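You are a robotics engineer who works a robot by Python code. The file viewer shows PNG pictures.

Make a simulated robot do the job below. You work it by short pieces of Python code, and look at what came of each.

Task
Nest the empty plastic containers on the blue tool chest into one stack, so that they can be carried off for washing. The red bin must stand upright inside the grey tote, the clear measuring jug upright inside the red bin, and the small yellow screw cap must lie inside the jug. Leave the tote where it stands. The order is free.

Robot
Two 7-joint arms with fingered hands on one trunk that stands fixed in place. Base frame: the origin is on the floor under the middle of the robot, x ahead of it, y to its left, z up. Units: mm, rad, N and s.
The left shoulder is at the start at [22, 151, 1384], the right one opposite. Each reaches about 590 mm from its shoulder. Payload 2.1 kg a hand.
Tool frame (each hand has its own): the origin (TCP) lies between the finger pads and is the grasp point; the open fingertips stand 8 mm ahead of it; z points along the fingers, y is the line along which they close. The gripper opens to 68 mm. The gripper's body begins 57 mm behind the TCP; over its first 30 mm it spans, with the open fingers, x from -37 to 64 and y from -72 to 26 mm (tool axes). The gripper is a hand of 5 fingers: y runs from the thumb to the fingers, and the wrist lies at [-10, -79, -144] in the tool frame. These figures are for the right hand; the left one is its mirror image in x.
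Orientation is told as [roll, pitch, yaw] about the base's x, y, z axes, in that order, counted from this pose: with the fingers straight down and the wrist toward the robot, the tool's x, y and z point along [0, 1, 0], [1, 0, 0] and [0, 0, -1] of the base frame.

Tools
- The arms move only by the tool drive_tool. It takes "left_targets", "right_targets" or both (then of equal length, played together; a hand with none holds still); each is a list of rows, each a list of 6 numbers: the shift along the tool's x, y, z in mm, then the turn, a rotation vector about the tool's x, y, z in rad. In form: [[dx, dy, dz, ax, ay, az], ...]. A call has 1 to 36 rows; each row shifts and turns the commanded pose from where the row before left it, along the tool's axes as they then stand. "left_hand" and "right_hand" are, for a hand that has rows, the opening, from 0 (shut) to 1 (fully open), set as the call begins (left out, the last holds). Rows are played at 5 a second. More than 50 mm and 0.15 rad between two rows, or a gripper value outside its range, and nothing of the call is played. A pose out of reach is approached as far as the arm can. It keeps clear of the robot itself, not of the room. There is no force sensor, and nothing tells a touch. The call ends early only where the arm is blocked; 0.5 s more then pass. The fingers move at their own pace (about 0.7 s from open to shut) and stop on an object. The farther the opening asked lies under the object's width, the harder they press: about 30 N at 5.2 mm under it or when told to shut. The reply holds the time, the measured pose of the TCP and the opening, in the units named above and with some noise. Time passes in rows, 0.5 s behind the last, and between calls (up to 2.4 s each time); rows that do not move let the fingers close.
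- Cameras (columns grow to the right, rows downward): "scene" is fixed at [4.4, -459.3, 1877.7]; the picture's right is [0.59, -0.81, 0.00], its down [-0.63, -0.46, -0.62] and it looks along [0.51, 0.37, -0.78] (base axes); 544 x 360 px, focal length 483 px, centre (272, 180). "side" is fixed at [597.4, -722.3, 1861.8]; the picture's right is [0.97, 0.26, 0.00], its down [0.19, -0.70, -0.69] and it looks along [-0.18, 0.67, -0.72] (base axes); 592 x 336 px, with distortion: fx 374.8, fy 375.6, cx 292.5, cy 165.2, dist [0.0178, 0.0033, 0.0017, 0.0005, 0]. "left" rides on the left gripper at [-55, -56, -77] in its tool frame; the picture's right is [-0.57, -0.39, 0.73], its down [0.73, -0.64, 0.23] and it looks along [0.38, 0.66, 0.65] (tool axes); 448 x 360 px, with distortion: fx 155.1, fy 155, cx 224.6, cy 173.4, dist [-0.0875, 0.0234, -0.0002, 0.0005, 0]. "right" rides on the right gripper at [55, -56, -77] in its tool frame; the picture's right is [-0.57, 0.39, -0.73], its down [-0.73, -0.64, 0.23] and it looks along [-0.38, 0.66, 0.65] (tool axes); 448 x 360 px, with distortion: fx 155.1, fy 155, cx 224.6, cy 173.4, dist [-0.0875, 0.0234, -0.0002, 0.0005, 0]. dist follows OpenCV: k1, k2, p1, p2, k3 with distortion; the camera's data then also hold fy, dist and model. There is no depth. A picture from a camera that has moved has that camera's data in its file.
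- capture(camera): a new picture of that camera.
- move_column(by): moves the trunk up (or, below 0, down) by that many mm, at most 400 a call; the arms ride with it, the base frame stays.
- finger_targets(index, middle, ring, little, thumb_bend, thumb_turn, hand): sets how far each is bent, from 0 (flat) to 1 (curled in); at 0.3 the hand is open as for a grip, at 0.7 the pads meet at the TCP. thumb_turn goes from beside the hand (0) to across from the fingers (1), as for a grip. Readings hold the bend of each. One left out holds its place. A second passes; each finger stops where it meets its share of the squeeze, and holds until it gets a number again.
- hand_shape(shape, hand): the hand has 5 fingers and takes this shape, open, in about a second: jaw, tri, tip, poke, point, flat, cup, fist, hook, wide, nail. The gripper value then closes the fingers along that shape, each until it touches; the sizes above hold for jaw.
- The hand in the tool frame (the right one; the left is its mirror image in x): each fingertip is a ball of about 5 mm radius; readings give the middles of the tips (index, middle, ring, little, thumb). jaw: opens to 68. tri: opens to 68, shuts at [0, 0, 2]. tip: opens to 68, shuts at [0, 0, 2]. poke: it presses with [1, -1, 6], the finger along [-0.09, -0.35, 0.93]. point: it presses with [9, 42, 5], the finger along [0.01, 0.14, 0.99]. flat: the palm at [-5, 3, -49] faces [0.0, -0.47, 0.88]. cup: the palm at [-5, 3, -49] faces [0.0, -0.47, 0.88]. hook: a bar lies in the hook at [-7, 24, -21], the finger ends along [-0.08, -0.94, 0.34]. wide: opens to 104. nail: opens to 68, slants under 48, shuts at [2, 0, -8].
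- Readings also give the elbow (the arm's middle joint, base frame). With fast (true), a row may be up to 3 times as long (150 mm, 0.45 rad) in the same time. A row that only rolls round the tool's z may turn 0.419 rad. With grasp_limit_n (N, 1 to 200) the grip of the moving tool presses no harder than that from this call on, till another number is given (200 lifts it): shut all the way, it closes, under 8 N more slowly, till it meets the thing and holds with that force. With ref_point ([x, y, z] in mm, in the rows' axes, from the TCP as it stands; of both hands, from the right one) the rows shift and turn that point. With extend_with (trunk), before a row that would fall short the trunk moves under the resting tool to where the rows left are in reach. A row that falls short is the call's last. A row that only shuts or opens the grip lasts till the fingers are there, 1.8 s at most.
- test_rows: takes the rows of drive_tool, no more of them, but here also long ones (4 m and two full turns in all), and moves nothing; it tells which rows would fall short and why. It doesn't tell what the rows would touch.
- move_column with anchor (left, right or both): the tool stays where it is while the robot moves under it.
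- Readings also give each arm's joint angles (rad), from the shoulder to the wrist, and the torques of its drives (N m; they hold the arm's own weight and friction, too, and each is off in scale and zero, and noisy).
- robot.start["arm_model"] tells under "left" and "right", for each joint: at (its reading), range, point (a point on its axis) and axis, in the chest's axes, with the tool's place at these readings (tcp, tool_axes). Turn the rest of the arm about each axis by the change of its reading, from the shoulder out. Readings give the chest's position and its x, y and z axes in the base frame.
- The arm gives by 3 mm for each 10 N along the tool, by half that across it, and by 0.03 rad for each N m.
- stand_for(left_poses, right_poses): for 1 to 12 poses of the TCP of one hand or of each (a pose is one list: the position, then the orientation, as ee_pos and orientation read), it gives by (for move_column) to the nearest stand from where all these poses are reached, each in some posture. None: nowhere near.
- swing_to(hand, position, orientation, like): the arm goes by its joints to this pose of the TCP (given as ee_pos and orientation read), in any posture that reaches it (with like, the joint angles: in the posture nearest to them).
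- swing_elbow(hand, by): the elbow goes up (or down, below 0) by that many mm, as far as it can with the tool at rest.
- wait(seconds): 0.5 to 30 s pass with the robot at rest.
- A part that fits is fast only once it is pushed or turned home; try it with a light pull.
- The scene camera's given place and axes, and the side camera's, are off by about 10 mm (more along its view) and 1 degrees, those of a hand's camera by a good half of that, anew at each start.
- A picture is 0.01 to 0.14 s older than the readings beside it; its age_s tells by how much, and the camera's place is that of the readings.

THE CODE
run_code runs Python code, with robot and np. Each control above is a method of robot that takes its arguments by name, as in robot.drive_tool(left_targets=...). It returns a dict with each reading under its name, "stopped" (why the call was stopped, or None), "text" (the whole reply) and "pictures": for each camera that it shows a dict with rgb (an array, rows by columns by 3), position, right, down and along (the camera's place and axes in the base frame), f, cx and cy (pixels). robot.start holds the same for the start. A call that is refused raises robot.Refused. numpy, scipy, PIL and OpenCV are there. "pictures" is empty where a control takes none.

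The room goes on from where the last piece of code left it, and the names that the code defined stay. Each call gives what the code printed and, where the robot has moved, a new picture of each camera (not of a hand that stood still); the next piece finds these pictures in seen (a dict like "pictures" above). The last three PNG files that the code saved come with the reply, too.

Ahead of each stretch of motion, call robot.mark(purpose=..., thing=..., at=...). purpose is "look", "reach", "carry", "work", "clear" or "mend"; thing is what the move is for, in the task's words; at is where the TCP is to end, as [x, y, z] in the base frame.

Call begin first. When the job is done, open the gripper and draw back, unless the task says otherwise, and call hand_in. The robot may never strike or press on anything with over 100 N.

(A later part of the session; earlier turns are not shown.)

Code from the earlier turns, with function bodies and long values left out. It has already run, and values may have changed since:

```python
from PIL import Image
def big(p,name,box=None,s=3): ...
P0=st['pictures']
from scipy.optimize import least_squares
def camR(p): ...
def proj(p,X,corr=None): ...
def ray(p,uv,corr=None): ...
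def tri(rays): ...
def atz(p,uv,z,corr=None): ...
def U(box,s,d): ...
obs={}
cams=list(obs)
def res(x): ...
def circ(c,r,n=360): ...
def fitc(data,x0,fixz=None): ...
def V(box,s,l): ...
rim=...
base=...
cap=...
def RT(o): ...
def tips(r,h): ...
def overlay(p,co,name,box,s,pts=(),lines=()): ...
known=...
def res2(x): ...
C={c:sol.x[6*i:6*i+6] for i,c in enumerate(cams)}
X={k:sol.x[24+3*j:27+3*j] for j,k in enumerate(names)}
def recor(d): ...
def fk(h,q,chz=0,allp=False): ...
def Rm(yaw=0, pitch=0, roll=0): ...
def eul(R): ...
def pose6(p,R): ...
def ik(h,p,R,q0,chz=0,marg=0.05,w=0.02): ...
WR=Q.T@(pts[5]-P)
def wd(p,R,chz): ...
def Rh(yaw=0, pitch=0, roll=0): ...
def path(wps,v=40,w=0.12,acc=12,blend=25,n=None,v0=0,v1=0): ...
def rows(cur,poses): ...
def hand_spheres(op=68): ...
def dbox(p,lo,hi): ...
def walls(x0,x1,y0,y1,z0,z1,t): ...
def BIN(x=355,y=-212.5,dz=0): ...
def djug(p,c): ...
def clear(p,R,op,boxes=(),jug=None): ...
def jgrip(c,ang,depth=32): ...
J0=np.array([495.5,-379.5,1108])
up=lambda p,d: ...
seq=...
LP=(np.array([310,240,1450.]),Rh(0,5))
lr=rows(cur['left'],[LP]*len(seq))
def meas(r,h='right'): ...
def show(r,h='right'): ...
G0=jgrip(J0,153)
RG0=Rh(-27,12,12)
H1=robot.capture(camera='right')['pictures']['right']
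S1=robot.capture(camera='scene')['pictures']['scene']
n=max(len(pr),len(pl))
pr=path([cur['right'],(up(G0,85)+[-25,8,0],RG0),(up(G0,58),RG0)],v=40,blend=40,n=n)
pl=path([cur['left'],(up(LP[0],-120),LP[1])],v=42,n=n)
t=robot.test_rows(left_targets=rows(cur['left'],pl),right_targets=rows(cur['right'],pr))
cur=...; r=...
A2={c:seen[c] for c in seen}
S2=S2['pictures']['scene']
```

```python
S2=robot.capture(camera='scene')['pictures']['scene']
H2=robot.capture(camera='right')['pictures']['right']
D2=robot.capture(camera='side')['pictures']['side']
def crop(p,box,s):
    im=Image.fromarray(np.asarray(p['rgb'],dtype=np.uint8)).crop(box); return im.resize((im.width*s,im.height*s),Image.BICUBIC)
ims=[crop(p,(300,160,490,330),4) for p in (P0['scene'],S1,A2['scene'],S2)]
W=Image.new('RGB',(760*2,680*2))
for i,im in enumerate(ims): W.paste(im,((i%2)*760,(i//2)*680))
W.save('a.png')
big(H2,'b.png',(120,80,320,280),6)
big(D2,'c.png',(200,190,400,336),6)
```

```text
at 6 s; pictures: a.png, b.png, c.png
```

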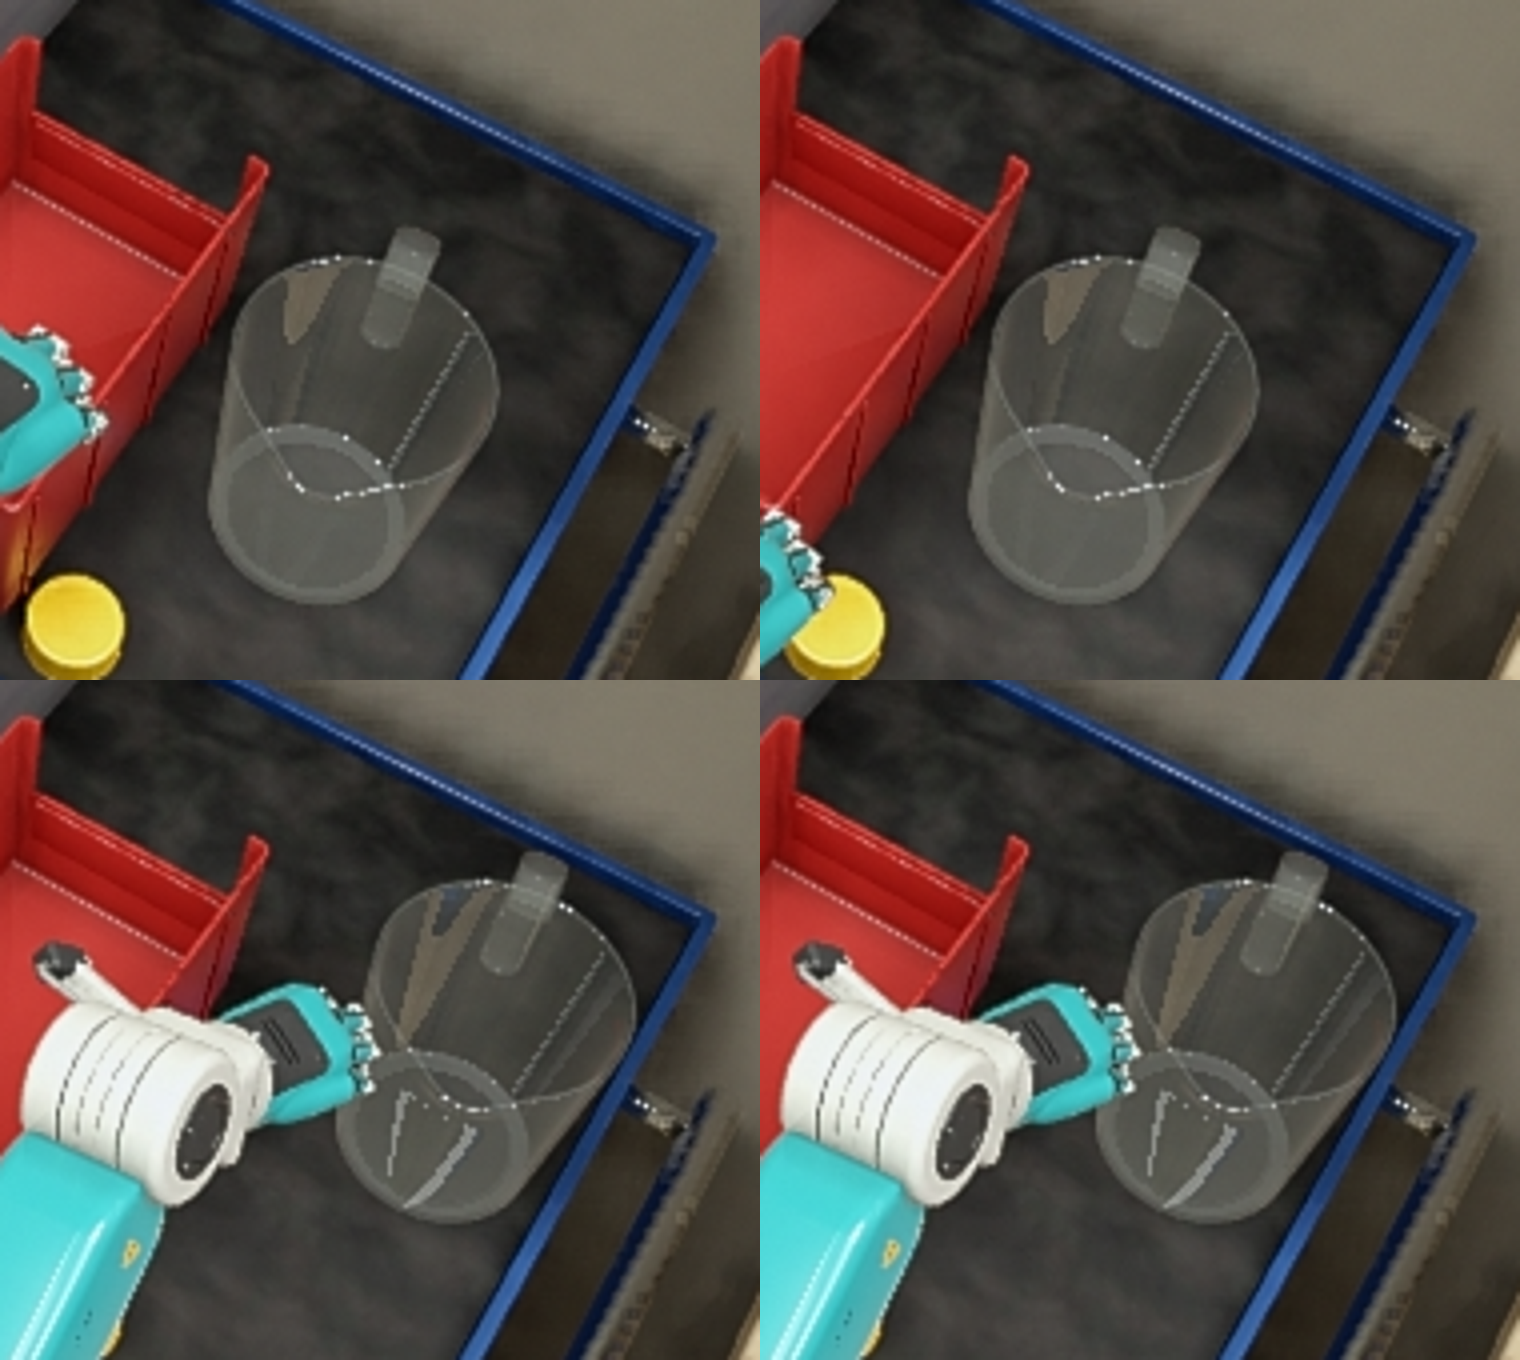

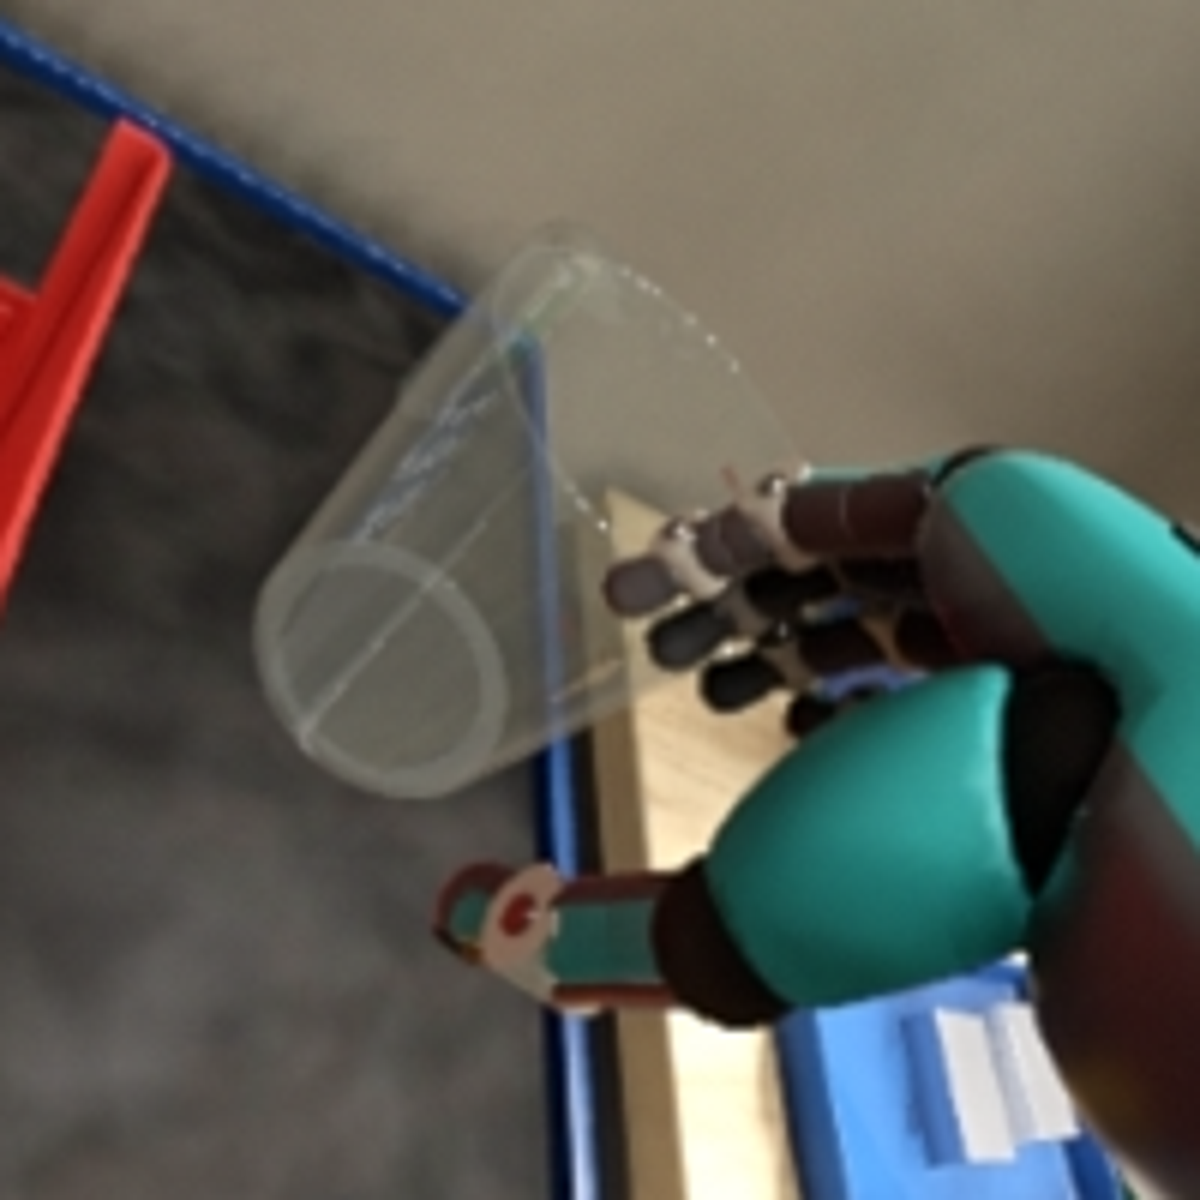

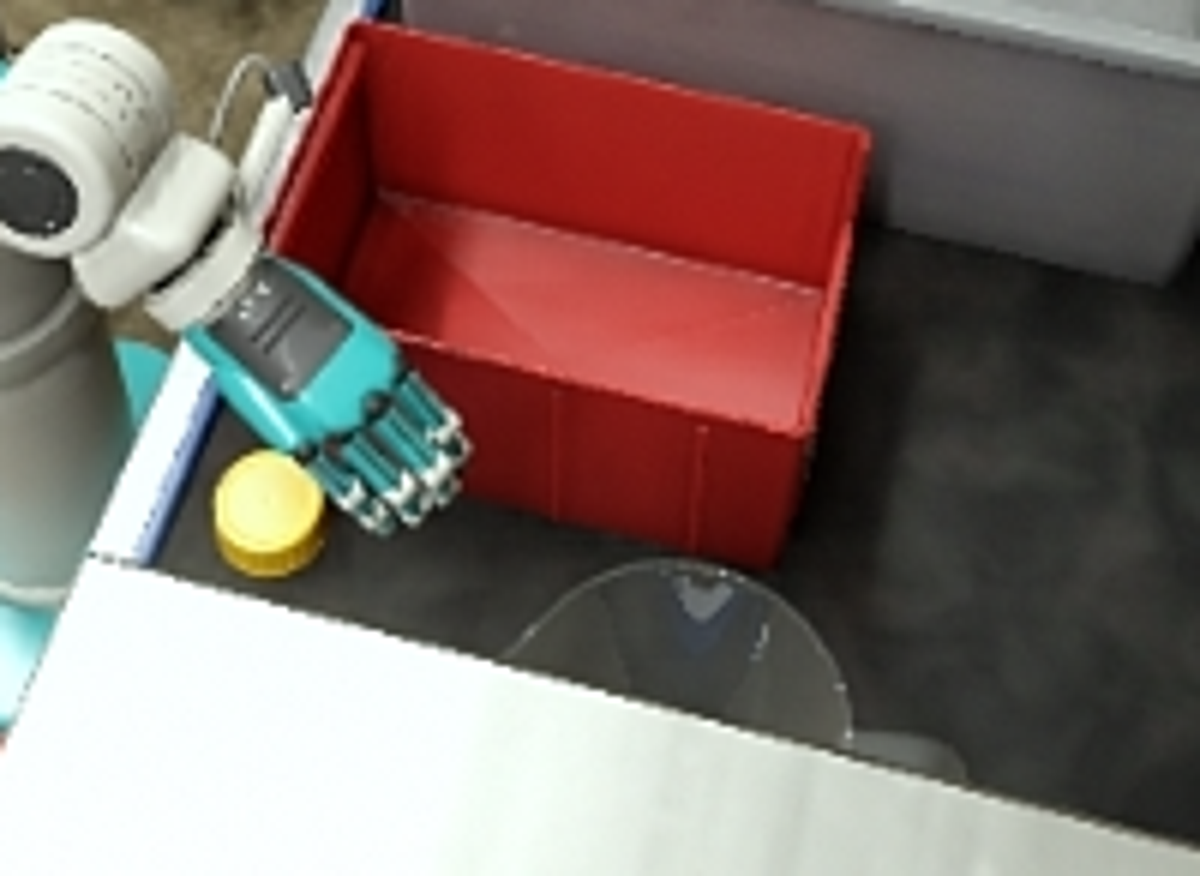

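```python
big(H2,'a.png',(0,0,260,360),4)
big(S2,'b.png',(220,160,470,340),5)
big(A2['left'],'c.png',(228,0,448,260),5)
```

```text
at 6 s; pictures: a.png, b.png, c.png
```

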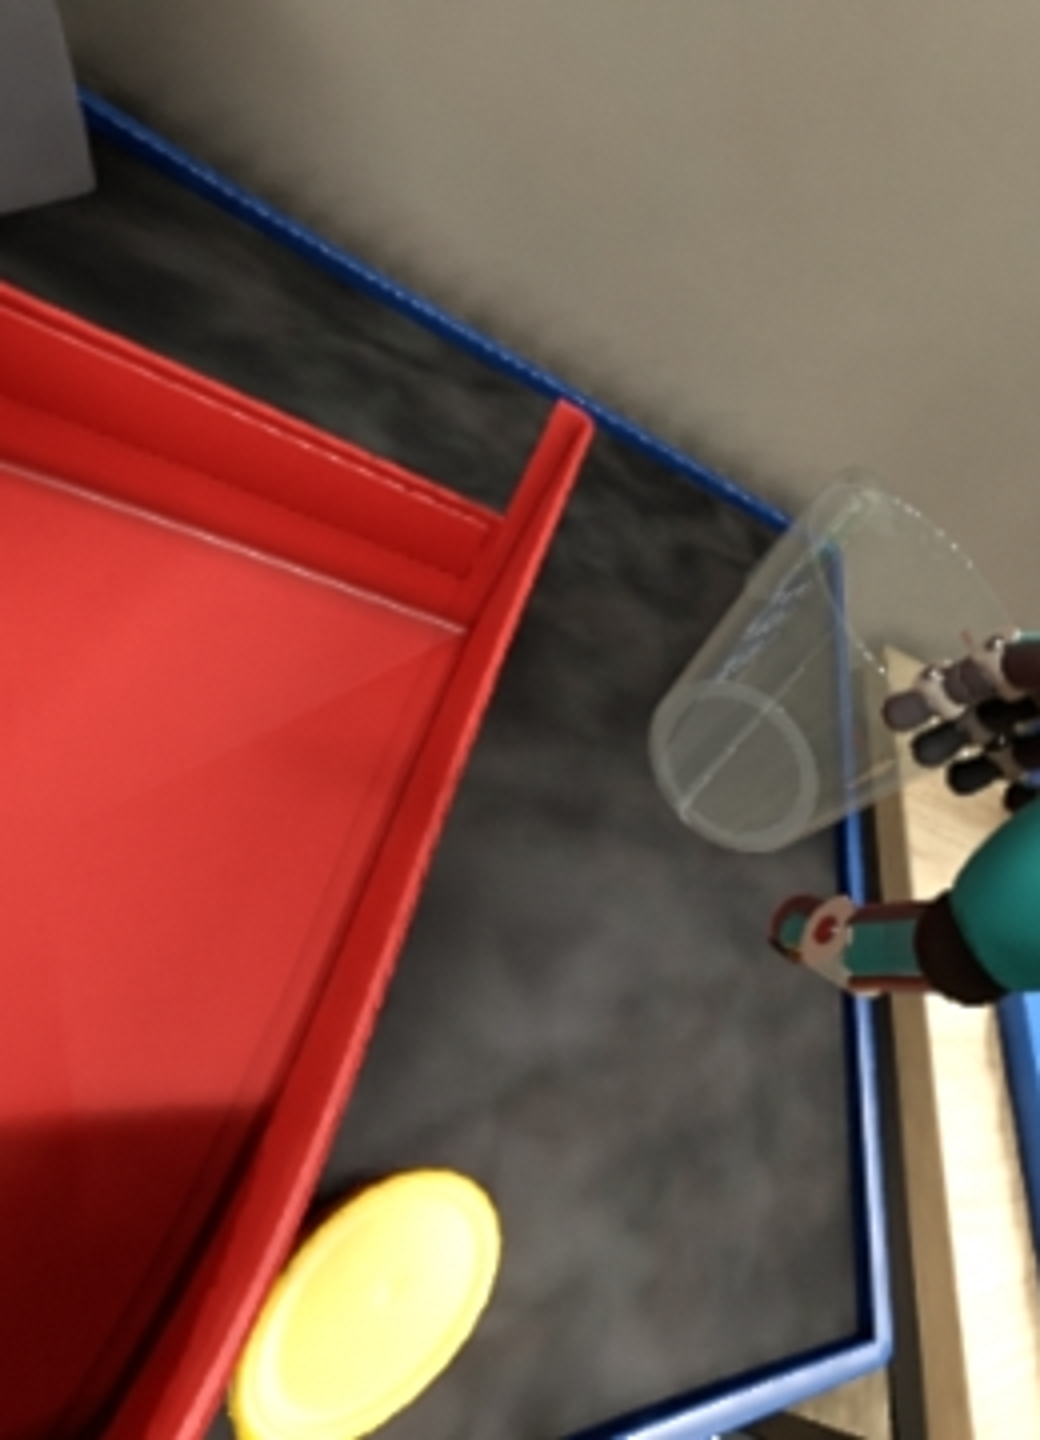

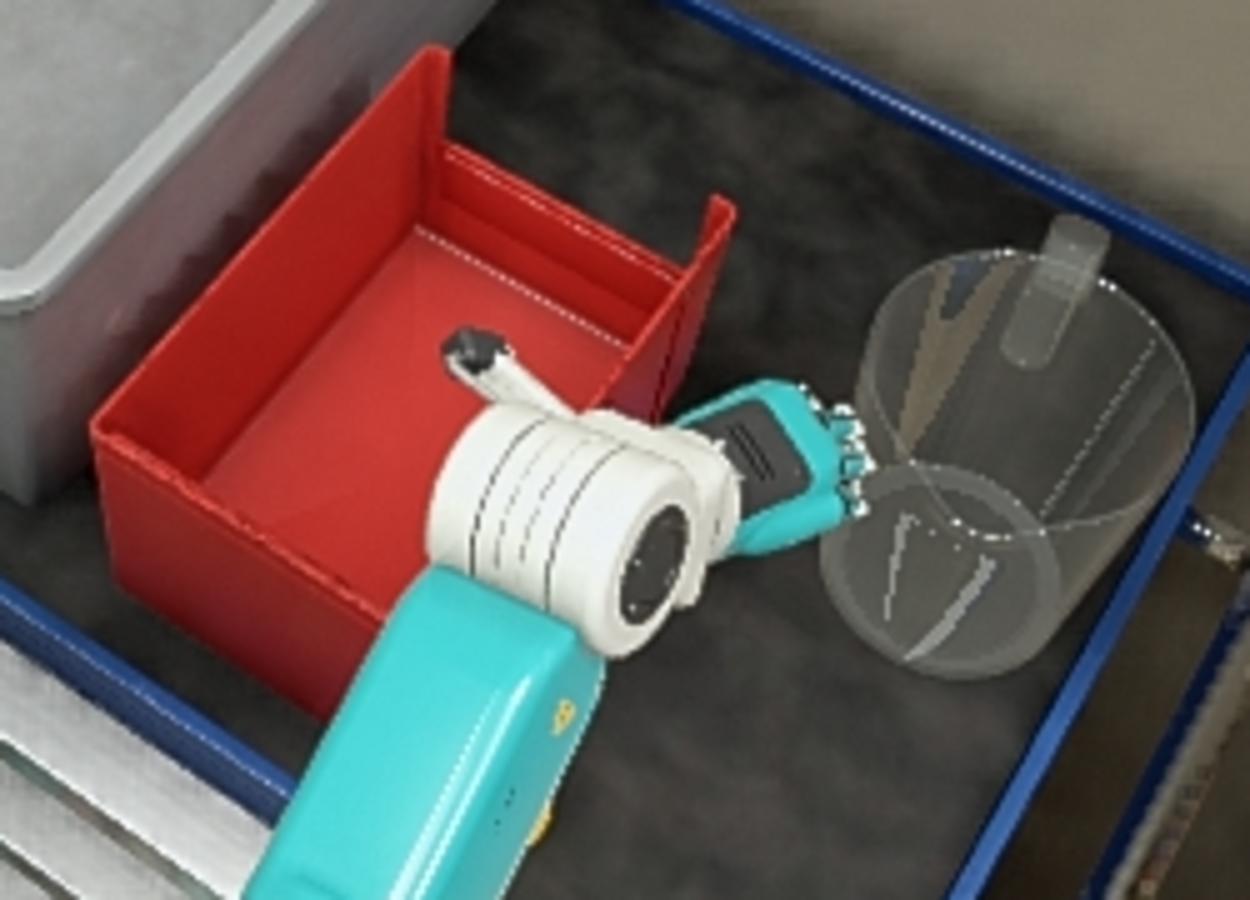

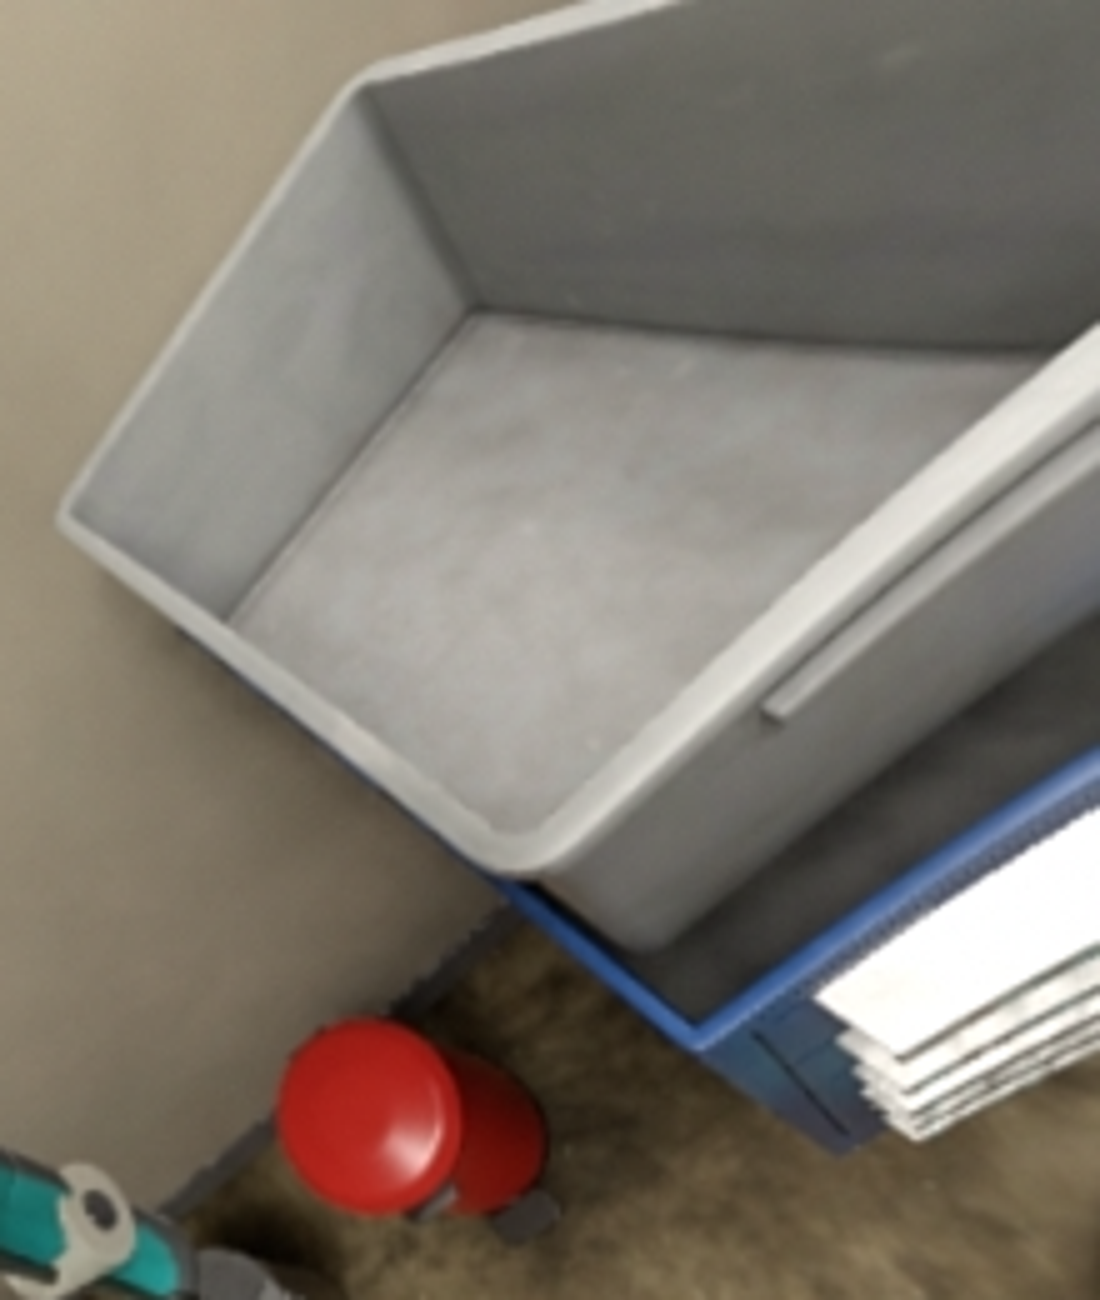

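```python
views=[(c,P0[c],dict(obs[c])) for c in cams]
views[0][2].update(U((220,160),5,dict(bNL=(97,430))))
views[2][2].update(U((0,0),5,dict(cNR=(883,1125))))
views.append(('right',H1,U((0,0),4,dict(bNL=(476,273),bFL=(790,211),bFR=(912,404),bNR=(724,578),bNRb=(615,645),cap=(677,670),bfFL=(690,328),cNR=(802,902),cFR=(997,560),tFR=(897,80)))))
views.append(('right',H2,U((0,0),4,dict(bFR=(588,420),cap=(381,1287),cNR=(880,1345),cFR=(838,548)))))
views.append(('left',A2['left'],U((228,0),5,dict(tFR=(365,86),tFL=(72,514),tNL=(513,833),cNL=(699,1040)))))
kn=[(c,P0[c],Xk,u) for c in known for Xk,u in known[c]]
T2=tips(r,'right')
kn+=[('right',H2,T2[i],V((120,80),6,u)) for i,u in [(0,(632,587)),(1,(677,645)),(2,(730,685)),(4,(475,905))]]
def bundle():
    global C,X
    nm=sorted({k for _,_,o in views for k in o if sum(k in v[2] for v in views)>1})
    x0=np.r_[np.concatenate([C[c] for c in cams]),np.concatenate([tri([ray(p,o[k],C[c]) for c,p,o in views if k in o]) for k in nm])]
    def f(x):
        R_=[]; co={c:x[6*i:6*i+6] for i,c in enumerate(cams)}; g={k:x[24+3*j:27+3*j] for j,k in enumerate(nm)}
        for c in cams:
            s=1 if c in('scene','side') else .55
            R_+=list(co[c][:3]/(np.array([6,6,12])*s))+list(co[c][3:]/(0.011*s))
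        for c,p,o in views:
            ks=[k for k in o if k in g]
            R_+=list(((proj(p,[g[k] for k in ks],co[c])-np.array([o[k] for k in ks]))/0.7).ravel())
        for c,p,Xk,u in kn: R_+=list((proj(p,Xk,co[c])[0]-u)/(2 if c=='right' else 0.8))
        for grp in (['tNL','tFL','tFR','tNR'],['bFL','bFR','bNL','bNR'],['cFR','cNL','cNR']):
            z=np.array([g[k][2] for k in grp]); R_+=list((z-z.mean())/1.5)
        return np.array(R_)
    s=least_squares(f,x0,loss='soft_l1',x_scale='jac')
    C={c:s.x[6*i:6*i+6] for i,c in enumerate(cams)}; X={k:s.x[24+3*j:27+3*j] for j,k in enumerate(nm)}
    for c in C: print(c,C[c][:3],np.degrees(C[c][3:]))
    for k in nm: print(k,X[k],[float(np.round(np.linalg.norm(proj(p,X[k],C[c])[0]-o[k]),1)) for c,p,o in views if k in o])
bundle()
rim2=[(S2,C['scene'],V((220,160),5,[(866,370),(900,285),(1000,251),(1110,287),(1155,322),(1195,420),(1165,490)])),
(D2,C['side'],V((200,190),6,[(680,560),(780,595),(842,688),(853,735),(590,580)])),
(H2,C['right'],V((120,80),6,[(550,247),(640,280),(735,365),(495,310),(805,465)]))]
base2=[(S2,C['scene'],V((220,160),5,[(821,565),(955,680),(1061,590),(930,464),(860,642),(1030,655)])),
(H2,C['right'],V((120,80),6,[(253,630),(410,798),(508,690),(350,540),(305,745)]))]
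print('old',fitc(recor(rim),[490,-380,1100,58])[0],fitc(recor(base),[490,-380,960,48])[0])
print(fitc(rim2,[560,-420,1108,58]));print(fitc(base2,[560,-420,962,49]))
capd=recor(cap)+[(H1,C['right'],V((0,0),4,[(638,668),(674,631),(716,672),(680,709)])),(H2,C['right'],V((0,0),4,[(430,1170),(500,1245),(420,1378),(300,1250),(235,1385)]))]
print(fitc(capd,[366,-319,980,22]))
print('spout',atz(S2,V((220,160),5,(965,530)),1108,C['scene']),'handle',atz(S2,V((220,160),5,(1083,222)),1095,C['scene']))
```

```text
scene [ 1.8   8.63 10.36] [-0.26 -0.51  0.17]
side [ 2.79  1.19 -0.14] [0.37 0.02 0.06]
right [ -0.26  -1.29 -11.87] [ 0.54 -0.58  0.29]
left [-1.39 -0.1  -7.28] [0.01 0.8  0.18]
bFL [ 583.39 -145.61 1087.41] [0.1, 0.8, 0.4, 0.5, 0.4]
bFR [ 583.79 -285.93 1086.76] [0.7, 0.4, 1.1, 0.0, 0.7, 0.8]
bNL [ 354.51 -142.67 1086.5 ] [0.7, 0.6, 0.8, 0.9, 0.1]
bNR [ 354.41 -285.92 1086.64] [1.5, 0.7, 1.1, 0.8]
bNRb [ 356.67 -285.39  971.81] [0.1, 0.4, 0.5]
bfFL [ 578.58 -147.86  968.07] [0.1, 0.5, 0.3]
cFR [ 774.33 -485.55  970.89] [0.2, 0.7, 0.3, 0.2, 0.4]
cNL [322.03 183.04 971.07] [0.4, 0.6, 0.2]
cNR [ 324.99 -483.21  971.08] [0.5, 0.2, 0.1]
cap [ 369.59 -317.9   980.29] [0.5, 0.7, 0.5, 0.7, 0.8]
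fFL [730.76 167.76 969.5 ] [0.9, 0.4, 0.6, 0.4]
tFL [ 730.63  169.56 1137.53] [0.2, 0.1, 0.2, 0.8]
tFR [ 732.71 -101.1  1138.31] [0.4, 1.3, 0.6, 0.2, 1.3, 1.4]
tNL [ 365.93  170.26 1138.29] [0.3, 0.6, 0.4, 0.6]
tNR [ 365.86  -99.91 1139.19] [0.4, 1.7, 1.5, 0.3]
old [ 495.38 -380.98 1109.63   58.72] [ 494.12 -380.43  966.92   49.5 ]
(array([ 561.38, -418.43, 1107.8 ,   59.7 ]), array([ 0.26,  0.06,  0.28,  0.15,  0.29,  0.15,  0.09,  0.26,  0.56,  0.35,  0.14,  0.04,  0.03,  0.37,  0.4 ,  0.14,  0.28, -0.  ]))
(array([ 562.13, -418.02,  964.77,   49.55]), array([0.19, 0.34, 0.04, 0.03, 0.66, 0.18, 0.38, 0.29, 0.21, 0.05, 0.65, 0.  ]))
(array([ 369.53, -318.79,  982.57,   23.11]), array([0.06, 0.19, 0.63, 0.03, 0.18, 0.74, 0.34, 0.58, 0.51, 0.16, 0.55, 0.7 , 0.68, 0.13, 0.92, 0.67, 0.12, 0.23, 2.44, 0.43, 0.13, 0.  ]))
spout [ 492.24 -425.67 1108.  ] handle [ 653.68 -403.57 1095.  ]
at 6 s; pictures: none, as the robot has not moved
```

```python
J0=np.array([561.7,-418.2,1108.5]); J1=np.array([470,-214.5,1111.5])
TOTE=walls(365,732,-100,170,962,1138,4)+walls(365,732,-100,170,1122,1138,13)
def BIN(x=354.5,y=-214.3,dz=0): return walls(x+1.5,x+228,y-70,y+70,962+dz,1087+dz,2.5)
SH=np.array(r['chest position'])+[16.5,-147.6,0]; print(SH,r['chest axes'])
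def wd2(p,R,dz=0): return np.linalg.norm(np.array(p)+R@WR-SH-[0,0,dz])
for ang in (140,150,160):
  for pit in (20,24,28):
    for roll in (10,20):
        g=jgrip(J0,ang,20);R=Rh(ang-180,pit,roll)
        t=robot.test_rows(right_targets=rows(cur['right'],[(up(g,40),R),(g,R)]))['text'].split('\n')[0][:140]
        c=clear(jgrip(J1,ang+14,20),Rh(ang-166,pit,roll),30,TOTE+BIN())
        print(ang,pit,roll,round(wd2(g,R)),round(wd2(g,R,-50)),'cam',c['camera'],min(c.values()),t)
```

```text
[  26.9 -147.7 1265.3] [[0.9994, 0.0, -0.035], [0.0, 1.0, 0.0002], [0.035, -0.0002, 0.9994]]
140 20 10 423 418 cam -1 -1 every row is in reach
140 20 20 422 416 cam 9 9 every row is in reach
140 24 10 418 412 cam -7 -7 every row is in reach
140 24 20 418 410 cam 3 3 every row is in reach
140 28 10 414 406 cam -13 -13 every row is in reach
140 28 20 414 405 cam -1 -1 every row is in reach
150 20 10 426 420 cam 10 10 every row is in reach
150 20 20 430 424 cam 27 27 every row is in reach
150 24 10 420 414 cam 8 8 every row is in reach
150 24 20 426 418 cam 25 25 every row is in reach
150 28 10 416 408 cam 7 7 every row is in reach
150 28 20 422 413 cam 24 24 every row is in reach
160 20 10 435 430 cam 33 30 right hand would fall short: row 1, 2 (row 1: the arm is stretched; short by 3.0 mm and 0.0 rad; the last pose is in reach with the trunk mo
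160 20 20 446 440 cam 51 30 right hand would fall short: row 1, 2 (row 1: the arm is stretched; short by 12.0 mm and 0.035 rad; no clear posture reaches the last pose f
160 24 10 430 424 cam 33 28 every row is in reach
160 24 20 441 434 cam 50 28 right hand would fall short: row 1, 2 (row 1: the arm is stretched; short by 7.0 mm and 0.017 rad; the last pose is in reach with the trunk 
160 28 10 426 418 cam 34 26 every row is in reach
160 28 20 438 429 cam 51 25 right hand would fall short: row 2 (row 2: the arm is stretched; short by 34.0 mm and 0.0 rad; the last pose is in reach with the trunk move
at 6 s; pictures: scene, side
```

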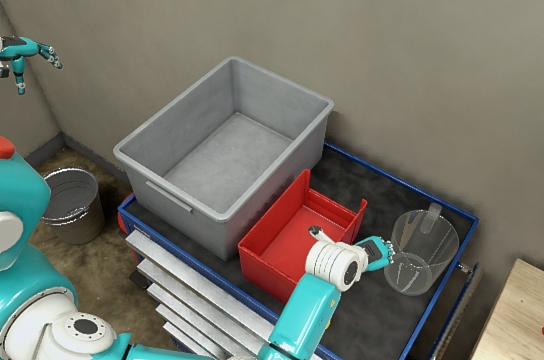

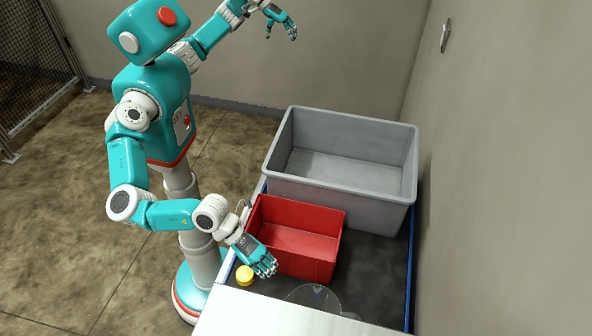

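```python
def go(wps,hand=None,lim=None,tail=0,**kw):
    global r
    ps=path([cur['right']]+[(np.array(p,float),R) for p,R in wps],**kw)
    ps=ps+[ps[-1]]*tail
    rw=rows(cur['right'],ps)
    t=robot.test_rows(right_targets=rw)['text'].split('\n')[0]
    if 'every row' not in t: print('NOT RUN',t); return None
    a={}
    if hand is not None: a['right_hand']=hand
    if lim is not None: a['grasp_limit_n']=lim
    r=robot.drive_tool(right_targets=rw,**a); cur['right']=ps[-1]; print(len(rw),'rows'); show(r); return r
def grip(v,n=1,lim=None):
    global r
    a={} if lim is None else {'grasp_limit_n':lim}
    r=robot.drive_tool(right_targets=[[0]*6]*n,right_hand=v,**a); show(r); return r
def jugl(c,R=np.eye(3)):
    c=np.array(c); return [circ([0,0,0],59,60)@R.T+c,circ([0,0,-145],49.5,60)@R.T+c]
G0=jgrip(J0,150,22); RG0=Rh(-30,25,12)
robot.mark(purpose='reach',thing='clear measuring jug',at=[float(a) for a in G0])
go([(up(G0,44),RG0),(G0,RG0)],v=30,acc=10,blend=18)
H3=robot.capture(camera='right')['pictures']['right']; S3=robot.capture(camera='scene')['pictures']['scene']
overlay(H3,C['right'],'a.png',(90,50,330,320),5,tips(r,'right'),jugl(J0))
overlay(S3,C['scene'],'b.png',(330,180,490,320),7,tips(r,'right'),jugl(J0))
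```

```text
7 rows
t 8.0 stopped None pos [511.7, -389.7, 1086.1] ori [ 11.8  -24.92 -29.91] open 41.7
 cmd [ 512.71 -389.92 1086.5 ] [ 12. -25. -30.] q [1.052, 0.716, -0.546, 0.658, 0.728, -0.496, 0.323] elbow [183.3, -282.1, 1190.3] chest [11.9, -0.1, 1264.5]
 tips [[3.6, 25.5, 3.1], [-6.9, 24.8, 2.9], [-18.1, 26.1, 0.0], [-27.6, 26.7, -8.1], [0.2, -24.4, 1.6]] bend [0.46, 0.46, 0.46, 0.46, 0.45, 1.0] tau [5.69, 2.18, 1.14, 1.5, 0.0, 0.25, 0.03]
at 8 s; pictures: scene, right, side, a.png, b.png
```

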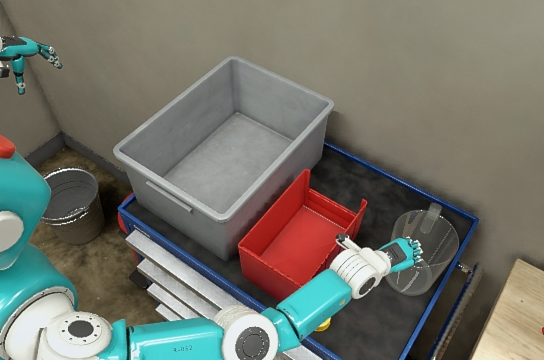

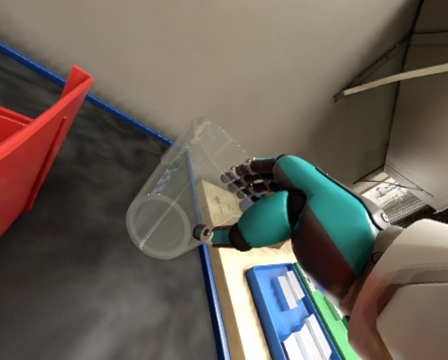

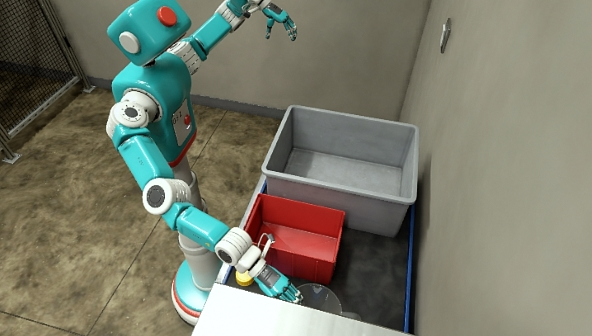

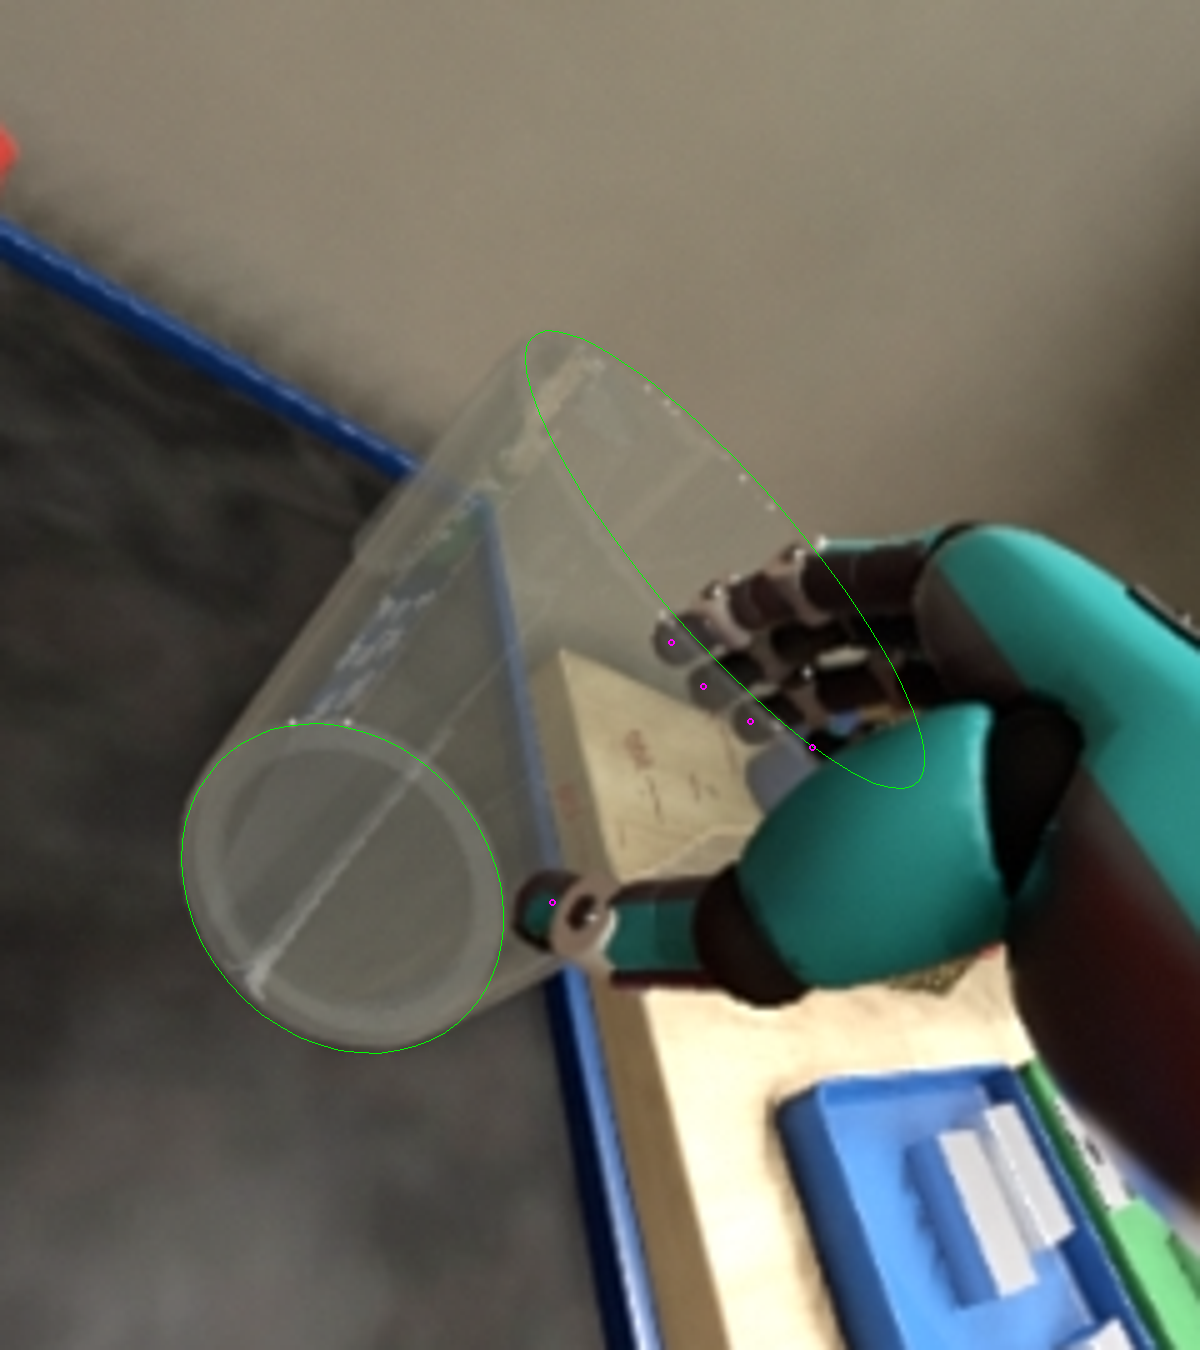

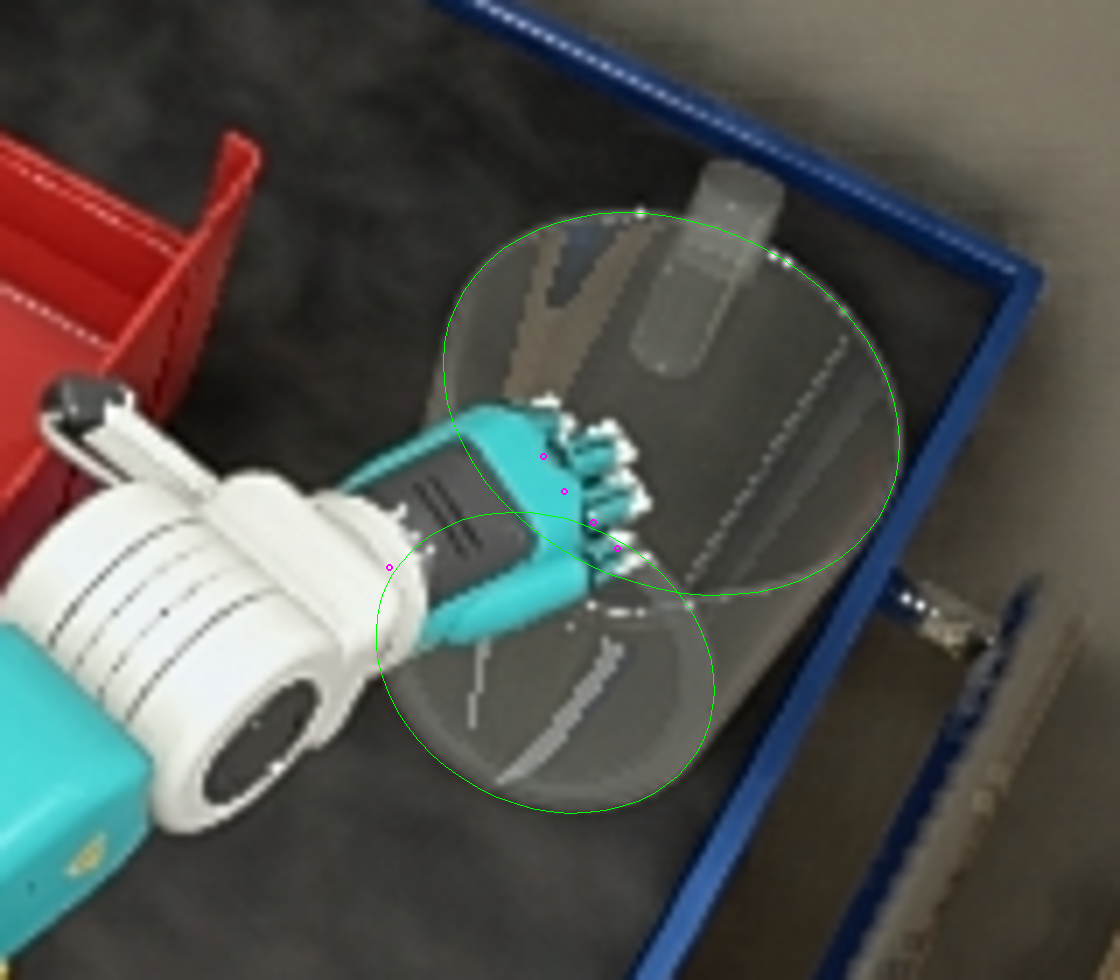

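```python
grip(0,1)
H4=robot.capture(camera='right')['pictures']['right']; S4=robot.capture(camera='scene')['pictures']['scene']
overlay(H4,C['right'],'a.png',(90,50,330,320),5,tips(r,'right'),jugl(J0))
overlay(S4,C['scene'],'b.png',(330,180,490,320),7,tips(r,'right'),jugl(J0))
```

```text
t 9.9 stopped None pos [512.3, -390.2, 1084.3] ori [ 11.75 -24.81 -29.91] open 0.0
 cmd [ 512.71 -389.92 1086.5 ] [ 12. -25. -30.] q [1.054, 0.712, -0.546, 0.651, 0.731, -0.496, 0.318] elbow [187.6, -285.0, 1191.6] chest [12.2, -0.3, 1264.4]
 tips [[2.7, 3.9, 3.1], [-8.2, 1.3, 1.1], [-17.9, -0.9, 0.6], [-27.9, 10.5, -7.8], [4.0, -3.1, 1.0]] bend [0.67, 0.72, 0.72, 0.66, 0.71, 0.99] tau [6.16, 1.85, 1.17, 1.29, -0.01, 0.27, -0.03]
at 10 s; pictures: scene, right, side, a.png, b.png
```

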